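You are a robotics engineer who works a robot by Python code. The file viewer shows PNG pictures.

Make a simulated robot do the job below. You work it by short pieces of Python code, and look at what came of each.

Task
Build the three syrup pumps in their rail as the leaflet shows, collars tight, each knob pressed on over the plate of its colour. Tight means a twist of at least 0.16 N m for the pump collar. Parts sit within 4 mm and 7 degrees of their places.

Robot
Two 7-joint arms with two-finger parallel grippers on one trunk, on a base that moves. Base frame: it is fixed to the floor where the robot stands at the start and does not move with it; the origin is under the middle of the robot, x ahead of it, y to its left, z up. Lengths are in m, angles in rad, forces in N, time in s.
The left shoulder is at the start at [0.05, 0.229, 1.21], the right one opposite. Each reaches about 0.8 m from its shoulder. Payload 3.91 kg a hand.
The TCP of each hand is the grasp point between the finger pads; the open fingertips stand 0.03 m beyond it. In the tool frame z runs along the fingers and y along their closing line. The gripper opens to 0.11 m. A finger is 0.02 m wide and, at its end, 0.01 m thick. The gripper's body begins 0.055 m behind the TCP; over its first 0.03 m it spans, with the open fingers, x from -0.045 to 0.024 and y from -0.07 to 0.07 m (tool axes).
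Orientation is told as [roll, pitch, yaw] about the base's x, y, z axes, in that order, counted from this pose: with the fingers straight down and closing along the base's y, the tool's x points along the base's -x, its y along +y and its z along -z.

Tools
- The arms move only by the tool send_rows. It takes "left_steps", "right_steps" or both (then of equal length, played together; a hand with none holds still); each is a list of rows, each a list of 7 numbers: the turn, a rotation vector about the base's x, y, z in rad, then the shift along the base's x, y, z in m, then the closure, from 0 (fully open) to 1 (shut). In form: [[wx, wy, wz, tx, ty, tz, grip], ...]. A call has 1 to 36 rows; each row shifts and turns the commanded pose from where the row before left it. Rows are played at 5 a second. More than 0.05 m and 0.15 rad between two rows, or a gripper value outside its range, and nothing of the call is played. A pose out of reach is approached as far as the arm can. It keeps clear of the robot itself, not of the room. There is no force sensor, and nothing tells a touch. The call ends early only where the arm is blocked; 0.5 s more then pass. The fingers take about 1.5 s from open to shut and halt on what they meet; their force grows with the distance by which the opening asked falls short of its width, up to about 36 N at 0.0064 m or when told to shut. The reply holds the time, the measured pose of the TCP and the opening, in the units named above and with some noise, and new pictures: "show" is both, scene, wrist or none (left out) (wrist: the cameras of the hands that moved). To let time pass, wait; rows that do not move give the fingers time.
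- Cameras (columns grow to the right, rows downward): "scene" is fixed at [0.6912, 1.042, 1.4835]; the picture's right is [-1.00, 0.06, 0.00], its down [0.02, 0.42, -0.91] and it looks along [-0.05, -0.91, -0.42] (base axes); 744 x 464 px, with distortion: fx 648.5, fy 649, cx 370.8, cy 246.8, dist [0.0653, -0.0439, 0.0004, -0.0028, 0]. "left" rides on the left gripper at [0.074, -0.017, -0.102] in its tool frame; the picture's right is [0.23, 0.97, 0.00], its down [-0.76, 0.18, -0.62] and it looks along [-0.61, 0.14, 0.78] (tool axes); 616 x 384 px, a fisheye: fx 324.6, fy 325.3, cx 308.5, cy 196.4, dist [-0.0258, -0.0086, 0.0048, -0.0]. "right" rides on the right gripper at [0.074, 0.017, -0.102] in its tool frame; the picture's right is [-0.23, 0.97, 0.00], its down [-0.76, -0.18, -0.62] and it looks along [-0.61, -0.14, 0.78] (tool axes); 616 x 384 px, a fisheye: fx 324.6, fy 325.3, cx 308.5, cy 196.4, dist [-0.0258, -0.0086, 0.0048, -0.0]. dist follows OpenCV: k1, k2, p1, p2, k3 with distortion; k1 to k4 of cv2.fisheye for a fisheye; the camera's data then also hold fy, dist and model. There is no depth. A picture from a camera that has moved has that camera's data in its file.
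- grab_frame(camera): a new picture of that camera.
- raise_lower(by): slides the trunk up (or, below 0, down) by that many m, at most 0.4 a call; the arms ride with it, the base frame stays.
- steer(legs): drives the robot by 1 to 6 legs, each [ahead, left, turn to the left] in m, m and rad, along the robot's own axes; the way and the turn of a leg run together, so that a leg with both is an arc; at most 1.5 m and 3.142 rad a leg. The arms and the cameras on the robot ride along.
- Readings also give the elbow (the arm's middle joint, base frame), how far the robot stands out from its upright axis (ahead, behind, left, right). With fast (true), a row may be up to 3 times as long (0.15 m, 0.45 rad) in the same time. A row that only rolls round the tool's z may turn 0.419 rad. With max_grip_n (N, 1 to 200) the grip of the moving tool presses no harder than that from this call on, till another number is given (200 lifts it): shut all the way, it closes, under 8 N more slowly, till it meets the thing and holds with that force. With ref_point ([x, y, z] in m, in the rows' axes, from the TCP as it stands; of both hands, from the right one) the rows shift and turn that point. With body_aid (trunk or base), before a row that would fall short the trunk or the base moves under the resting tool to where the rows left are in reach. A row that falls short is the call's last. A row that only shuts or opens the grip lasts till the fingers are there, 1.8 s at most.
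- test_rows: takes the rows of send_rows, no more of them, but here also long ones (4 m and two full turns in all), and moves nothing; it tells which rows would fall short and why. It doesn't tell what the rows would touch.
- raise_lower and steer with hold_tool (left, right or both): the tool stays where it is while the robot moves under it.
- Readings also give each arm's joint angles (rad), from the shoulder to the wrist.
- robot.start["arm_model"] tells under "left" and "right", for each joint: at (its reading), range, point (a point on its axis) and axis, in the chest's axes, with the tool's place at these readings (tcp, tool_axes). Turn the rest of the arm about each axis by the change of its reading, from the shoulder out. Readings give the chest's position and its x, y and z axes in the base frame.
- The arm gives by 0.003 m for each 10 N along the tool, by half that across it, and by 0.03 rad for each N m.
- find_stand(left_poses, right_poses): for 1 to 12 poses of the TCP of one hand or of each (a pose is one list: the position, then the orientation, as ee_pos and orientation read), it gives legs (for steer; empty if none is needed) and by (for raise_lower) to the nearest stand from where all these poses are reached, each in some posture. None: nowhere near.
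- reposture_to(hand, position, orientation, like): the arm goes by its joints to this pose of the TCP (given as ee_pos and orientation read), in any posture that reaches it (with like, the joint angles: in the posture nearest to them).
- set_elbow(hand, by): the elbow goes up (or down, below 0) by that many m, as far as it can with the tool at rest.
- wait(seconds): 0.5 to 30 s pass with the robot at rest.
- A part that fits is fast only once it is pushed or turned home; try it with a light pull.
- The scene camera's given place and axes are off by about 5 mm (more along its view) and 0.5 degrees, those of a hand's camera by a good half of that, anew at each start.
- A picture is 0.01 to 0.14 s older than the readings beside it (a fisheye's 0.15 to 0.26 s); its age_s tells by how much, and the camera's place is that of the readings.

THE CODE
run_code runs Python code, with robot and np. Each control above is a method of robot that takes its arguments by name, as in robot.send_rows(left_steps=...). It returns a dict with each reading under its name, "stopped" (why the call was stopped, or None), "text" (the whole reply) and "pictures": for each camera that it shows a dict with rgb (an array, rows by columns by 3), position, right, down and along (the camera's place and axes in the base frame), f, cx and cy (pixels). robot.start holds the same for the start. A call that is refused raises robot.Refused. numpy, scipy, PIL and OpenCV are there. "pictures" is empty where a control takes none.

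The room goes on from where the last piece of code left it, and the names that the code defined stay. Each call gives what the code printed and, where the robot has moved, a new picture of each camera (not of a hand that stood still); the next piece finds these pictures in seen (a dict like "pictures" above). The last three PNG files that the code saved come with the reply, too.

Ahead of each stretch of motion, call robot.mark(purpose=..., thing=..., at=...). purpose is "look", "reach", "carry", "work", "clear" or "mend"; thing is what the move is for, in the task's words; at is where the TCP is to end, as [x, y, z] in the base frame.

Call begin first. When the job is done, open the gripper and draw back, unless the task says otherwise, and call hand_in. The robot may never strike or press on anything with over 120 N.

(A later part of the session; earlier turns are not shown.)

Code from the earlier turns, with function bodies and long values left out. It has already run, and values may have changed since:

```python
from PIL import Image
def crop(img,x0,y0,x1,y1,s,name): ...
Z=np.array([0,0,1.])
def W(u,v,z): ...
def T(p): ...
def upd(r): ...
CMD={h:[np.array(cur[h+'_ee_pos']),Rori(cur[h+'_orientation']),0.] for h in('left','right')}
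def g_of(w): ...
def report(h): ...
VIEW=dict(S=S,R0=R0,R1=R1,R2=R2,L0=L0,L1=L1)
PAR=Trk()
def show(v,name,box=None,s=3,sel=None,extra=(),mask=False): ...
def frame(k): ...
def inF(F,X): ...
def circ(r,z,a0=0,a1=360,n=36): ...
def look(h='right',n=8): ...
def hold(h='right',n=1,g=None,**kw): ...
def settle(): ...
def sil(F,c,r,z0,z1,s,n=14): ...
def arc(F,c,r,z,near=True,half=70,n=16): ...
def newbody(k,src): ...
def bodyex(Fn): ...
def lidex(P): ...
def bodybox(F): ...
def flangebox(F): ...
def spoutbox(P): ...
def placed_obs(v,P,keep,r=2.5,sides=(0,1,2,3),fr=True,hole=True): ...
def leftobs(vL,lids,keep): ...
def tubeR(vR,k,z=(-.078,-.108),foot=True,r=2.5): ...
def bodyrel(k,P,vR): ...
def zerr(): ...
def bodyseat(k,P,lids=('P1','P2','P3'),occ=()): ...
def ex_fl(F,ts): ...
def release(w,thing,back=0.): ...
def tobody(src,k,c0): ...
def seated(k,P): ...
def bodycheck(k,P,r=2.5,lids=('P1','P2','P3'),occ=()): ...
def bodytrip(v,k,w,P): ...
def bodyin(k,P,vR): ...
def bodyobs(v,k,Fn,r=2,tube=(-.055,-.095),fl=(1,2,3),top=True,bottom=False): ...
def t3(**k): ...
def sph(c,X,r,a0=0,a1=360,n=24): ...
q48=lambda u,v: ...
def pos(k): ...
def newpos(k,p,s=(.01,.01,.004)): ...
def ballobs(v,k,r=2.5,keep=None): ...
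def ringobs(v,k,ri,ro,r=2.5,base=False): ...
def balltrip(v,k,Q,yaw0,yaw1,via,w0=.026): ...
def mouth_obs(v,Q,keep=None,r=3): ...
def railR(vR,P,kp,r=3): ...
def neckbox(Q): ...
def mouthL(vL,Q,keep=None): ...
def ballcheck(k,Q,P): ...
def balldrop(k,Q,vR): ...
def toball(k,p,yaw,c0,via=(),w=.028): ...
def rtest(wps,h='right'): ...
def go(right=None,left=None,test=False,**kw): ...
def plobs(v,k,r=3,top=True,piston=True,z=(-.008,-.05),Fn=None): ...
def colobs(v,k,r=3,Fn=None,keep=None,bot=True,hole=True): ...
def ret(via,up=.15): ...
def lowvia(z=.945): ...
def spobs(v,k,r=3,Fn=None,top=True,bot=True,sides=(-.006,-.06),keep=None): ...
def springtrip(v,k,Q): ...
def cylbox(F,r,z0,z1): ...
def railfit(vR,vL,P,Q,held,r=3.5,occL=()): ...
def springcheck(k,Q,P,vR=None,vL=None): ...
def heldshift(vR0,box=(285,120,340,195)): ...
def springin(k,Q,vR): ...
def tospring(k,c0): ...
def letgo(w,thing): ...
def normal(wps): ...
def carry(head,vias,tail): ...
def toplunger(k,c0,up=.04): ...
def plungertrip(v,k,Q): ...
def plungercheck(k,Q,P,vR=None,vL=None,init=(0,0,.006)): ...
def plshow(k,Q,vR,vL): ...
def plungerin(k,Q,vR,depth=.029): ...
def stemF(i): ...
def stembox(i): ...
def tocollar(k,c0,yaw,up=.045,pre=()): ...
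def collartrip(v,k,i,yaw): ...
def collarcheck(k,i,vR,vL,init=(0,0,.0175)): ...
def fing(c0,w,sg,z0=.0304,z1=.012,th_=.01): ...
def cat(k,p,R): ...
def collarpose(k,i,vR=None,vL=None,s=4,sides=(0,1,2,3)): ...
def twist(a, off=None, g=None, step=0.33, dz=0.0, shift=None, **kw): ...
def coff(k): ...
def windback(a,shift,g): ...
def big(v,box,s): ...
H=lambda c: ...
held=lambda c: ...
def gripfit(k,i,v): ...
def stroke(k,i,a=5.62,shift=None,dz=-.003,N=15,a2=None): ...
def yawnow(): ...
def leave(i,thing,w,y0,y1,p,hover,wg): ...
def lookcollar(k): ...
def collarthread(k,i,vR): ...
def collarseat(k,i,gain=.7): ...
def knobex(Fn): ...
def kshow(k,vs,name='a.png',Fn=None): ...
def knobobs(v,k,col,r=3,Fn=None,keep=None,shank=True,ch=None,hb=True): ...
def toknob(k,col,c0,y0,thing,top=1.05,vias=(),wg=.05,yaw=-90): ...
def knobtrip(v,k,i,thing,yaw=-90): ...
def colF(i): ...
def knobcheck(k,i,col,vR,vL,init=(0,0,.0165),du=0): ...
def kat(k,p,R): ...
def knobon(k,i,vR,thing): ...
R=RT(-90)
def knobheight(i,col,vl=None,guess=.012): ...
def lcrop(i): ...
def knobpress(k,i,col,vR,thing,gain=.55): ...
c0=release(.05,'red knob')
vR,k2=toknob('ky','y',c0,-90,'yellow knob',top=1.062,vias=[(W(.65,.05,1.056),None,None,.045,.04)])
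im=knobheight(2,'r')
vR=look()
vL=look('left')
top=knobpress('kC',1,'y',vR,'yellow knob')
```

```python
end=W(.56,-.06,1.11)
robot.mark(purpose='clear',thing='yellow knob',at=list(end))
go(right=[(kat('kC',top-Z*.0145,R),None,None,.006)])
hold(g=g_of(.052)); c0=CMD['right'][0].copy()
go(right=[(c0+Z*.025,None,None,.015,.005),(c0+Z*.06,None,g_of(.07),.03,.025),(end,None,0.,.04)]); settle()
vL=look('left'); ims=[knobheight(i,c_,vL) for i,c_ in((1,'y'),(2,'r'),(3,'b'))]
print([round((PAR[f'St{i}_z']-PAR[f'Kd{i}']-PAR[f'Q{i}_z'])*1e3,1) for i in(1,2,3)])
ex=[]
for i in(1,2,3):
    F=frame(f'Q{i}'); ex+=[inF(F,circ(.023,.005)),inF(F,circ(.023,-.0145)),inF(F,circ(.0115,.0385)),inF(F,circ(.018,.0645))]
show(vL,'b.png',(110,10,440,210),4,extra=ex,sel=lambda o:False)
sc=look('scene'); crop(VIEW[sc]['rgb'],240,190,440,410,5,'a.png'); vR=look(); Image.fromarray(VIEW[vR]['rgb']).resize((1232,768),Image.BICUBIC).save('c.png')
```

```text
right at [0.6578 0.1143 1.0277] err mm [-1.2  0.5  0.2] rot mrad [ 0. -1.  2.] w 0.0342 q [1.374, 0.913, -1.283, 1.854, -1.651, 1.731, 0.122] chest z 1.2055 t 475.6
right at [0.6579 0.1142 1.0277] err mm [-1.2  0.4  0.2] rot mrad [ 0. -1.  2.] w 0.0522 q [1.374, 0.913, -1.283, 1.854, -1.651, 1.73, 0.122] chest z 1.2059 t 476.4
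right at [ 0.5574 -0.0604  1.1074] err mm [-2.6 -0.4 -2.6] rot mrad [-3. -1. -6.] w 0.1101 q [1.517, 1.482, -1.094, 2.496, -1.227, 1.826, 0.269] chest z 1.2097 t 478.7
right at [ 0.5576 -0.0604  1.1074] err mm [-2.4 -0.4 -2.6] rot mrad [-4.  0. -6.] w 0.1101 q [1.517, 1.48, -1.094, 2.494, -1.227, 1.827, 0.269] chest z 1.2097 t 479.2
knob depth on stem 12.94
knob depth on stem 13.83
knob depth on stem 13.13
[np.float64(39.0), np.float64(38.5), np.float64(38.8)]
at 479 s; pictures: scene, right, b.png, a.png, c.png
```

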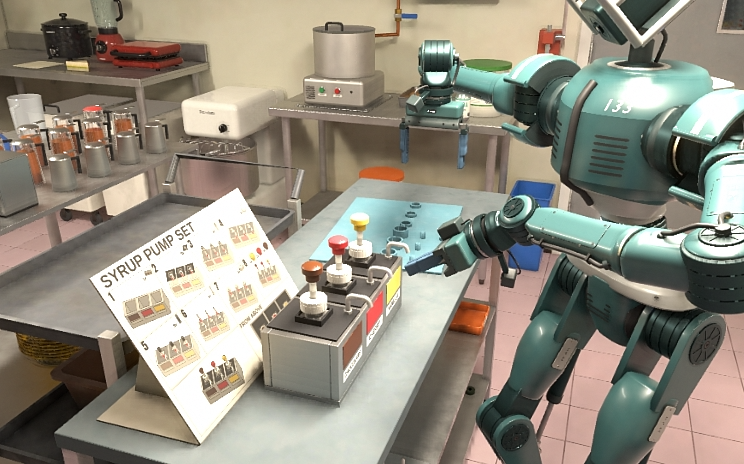

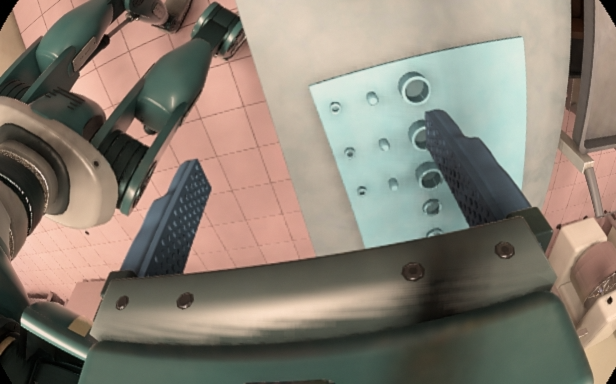

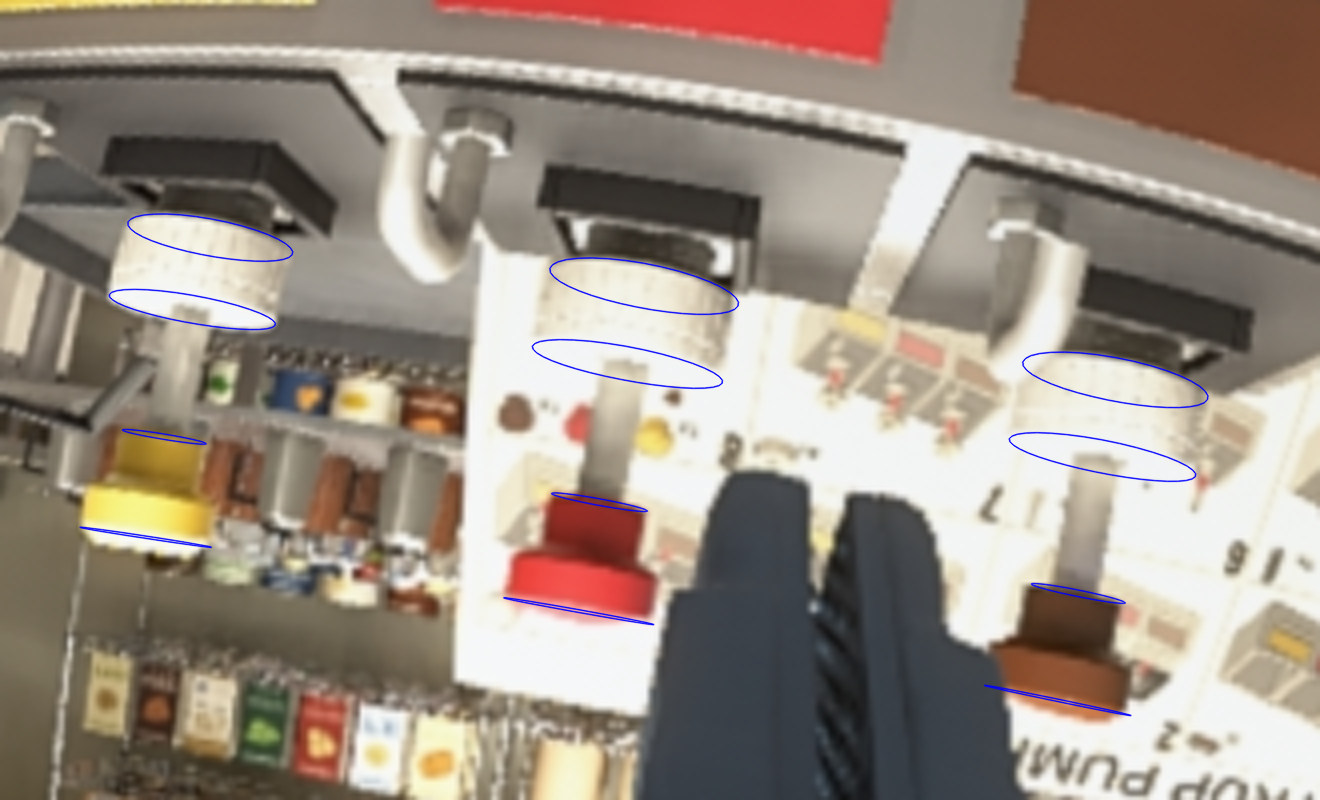

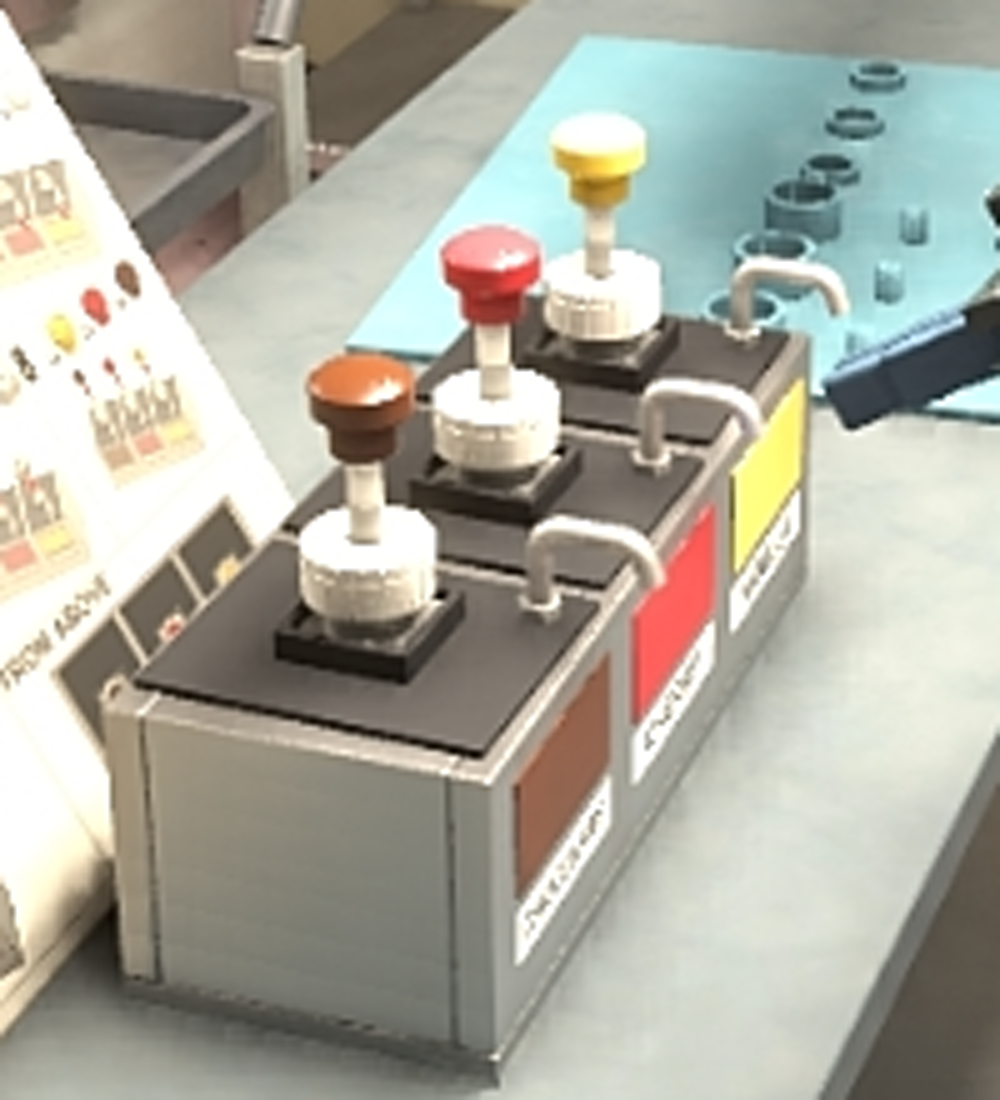

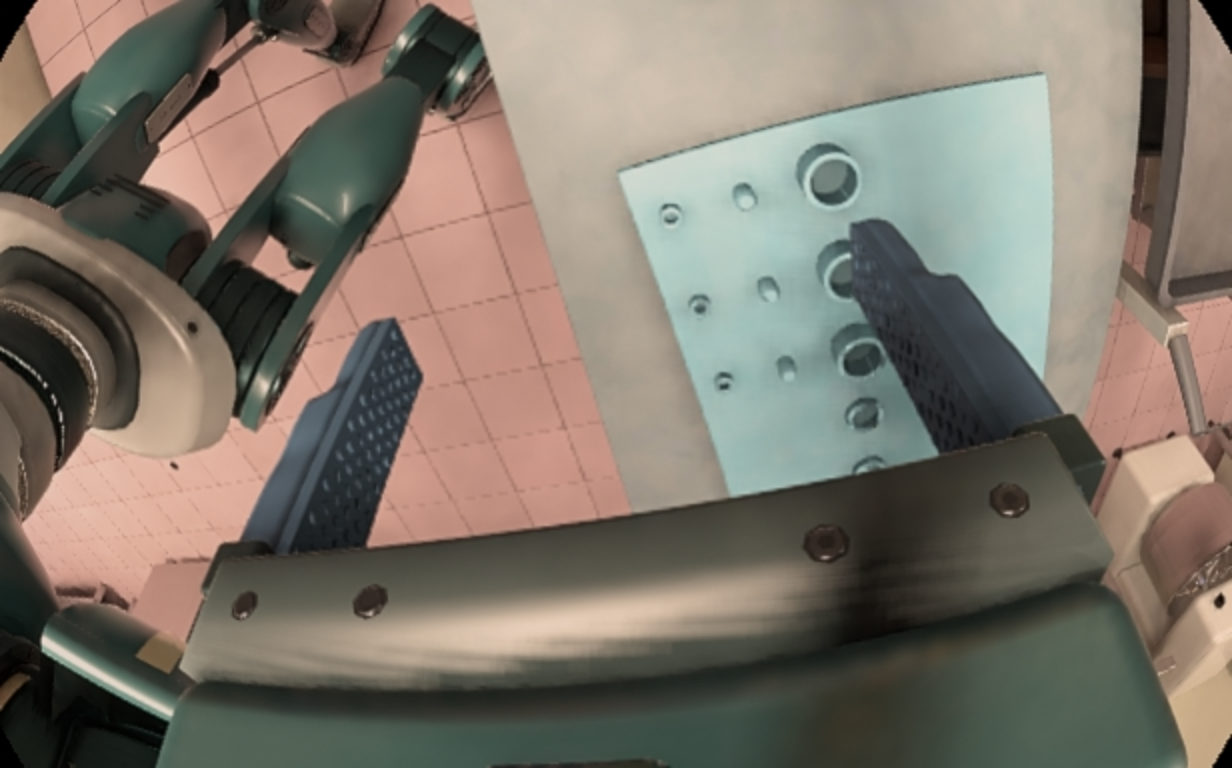

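```python
p,Rl,g=CMD['left']; endL=p+W(-.06,.05,.05)
print(T(p),T(Rl[:,2]),rtest([(endL,None,0.,.03)],'left'))
assert 'every row is in reach' in rtest([(endL,None,0.,.03)],'left')[0]
robot.mark(purpose='clear',thing='syrup pumps',at=list(endL))
go(left=[(endL,None,0.,.025)]); r=upd(robot.wait(seconds=1.)); report('left'); report('right')
sc=look('scene'); crop(VIEW[sc]['rgb'],230,150,540,420,4,'a.png')
```

```text
[0.485 0.28  1.015] [ 0.8341 -0.0877 -0.5446] ('every row is in reach', 5)
left at [0.4252 0.3273 1.0667] err mm [ 0.2 -2.7  1.7] rot mrad [ 4. -3.  3.] w 0.1098 q [1.587, 1.005, -1.745, 2.302, -2.332, 0.595, -2.335] chest z 1.2097 t 480.6
left at [0.4255 0.3272 1.0666] err mm [ 0.5 -2.8  1.6] rot mrad [ 4. -3.  3.] w 0.1098 q [1.587, 1.004, -1.745, 2.3, -2.334, 0.597, -2.334] chest z 1.2097 t 481.6
right at [ 0.5576 -0.0604  1.1074] err mm [-2.4 -0.4 -2.6] rot mrad [-3.  0. -6.] w 0.1101 q [1.517, 1.48, -1.094, 2.494, -1.227, 1.827, 0.269] chest z 1.2097 t 481.6
at 482 s; pictures: scene, left, a.png
```

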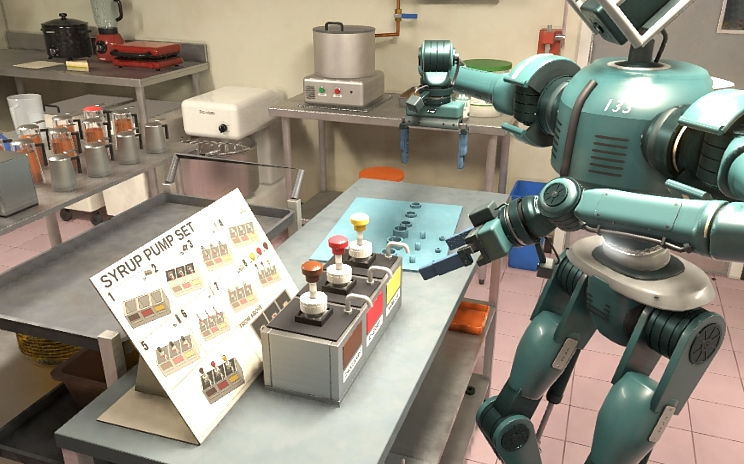

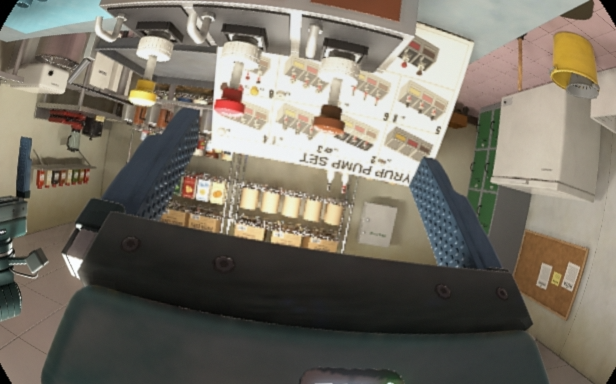

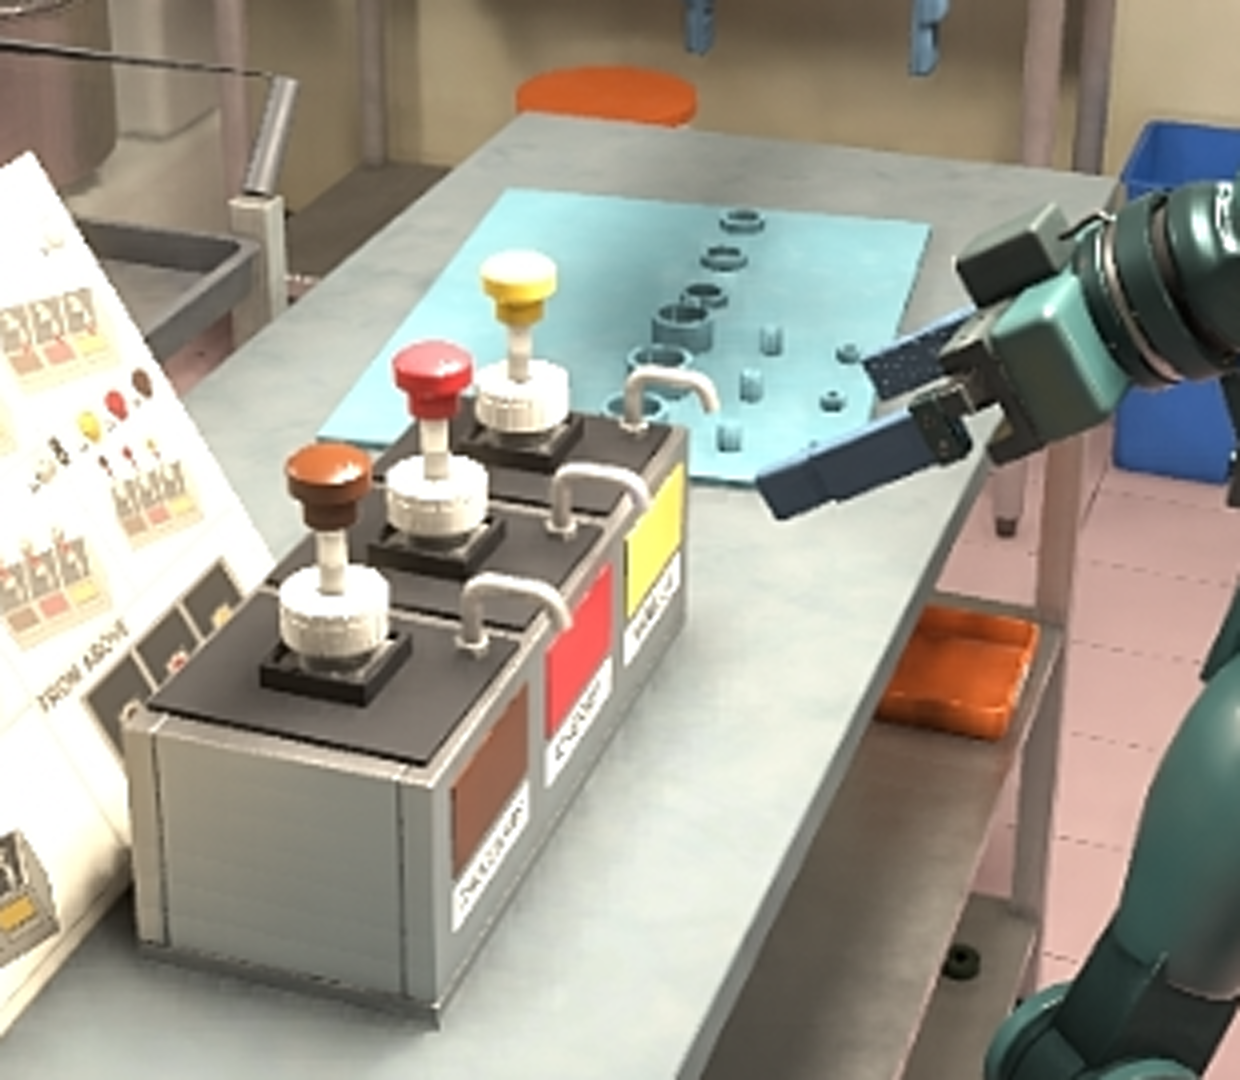

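Request:
hand_in()

```text
Handed in.
```

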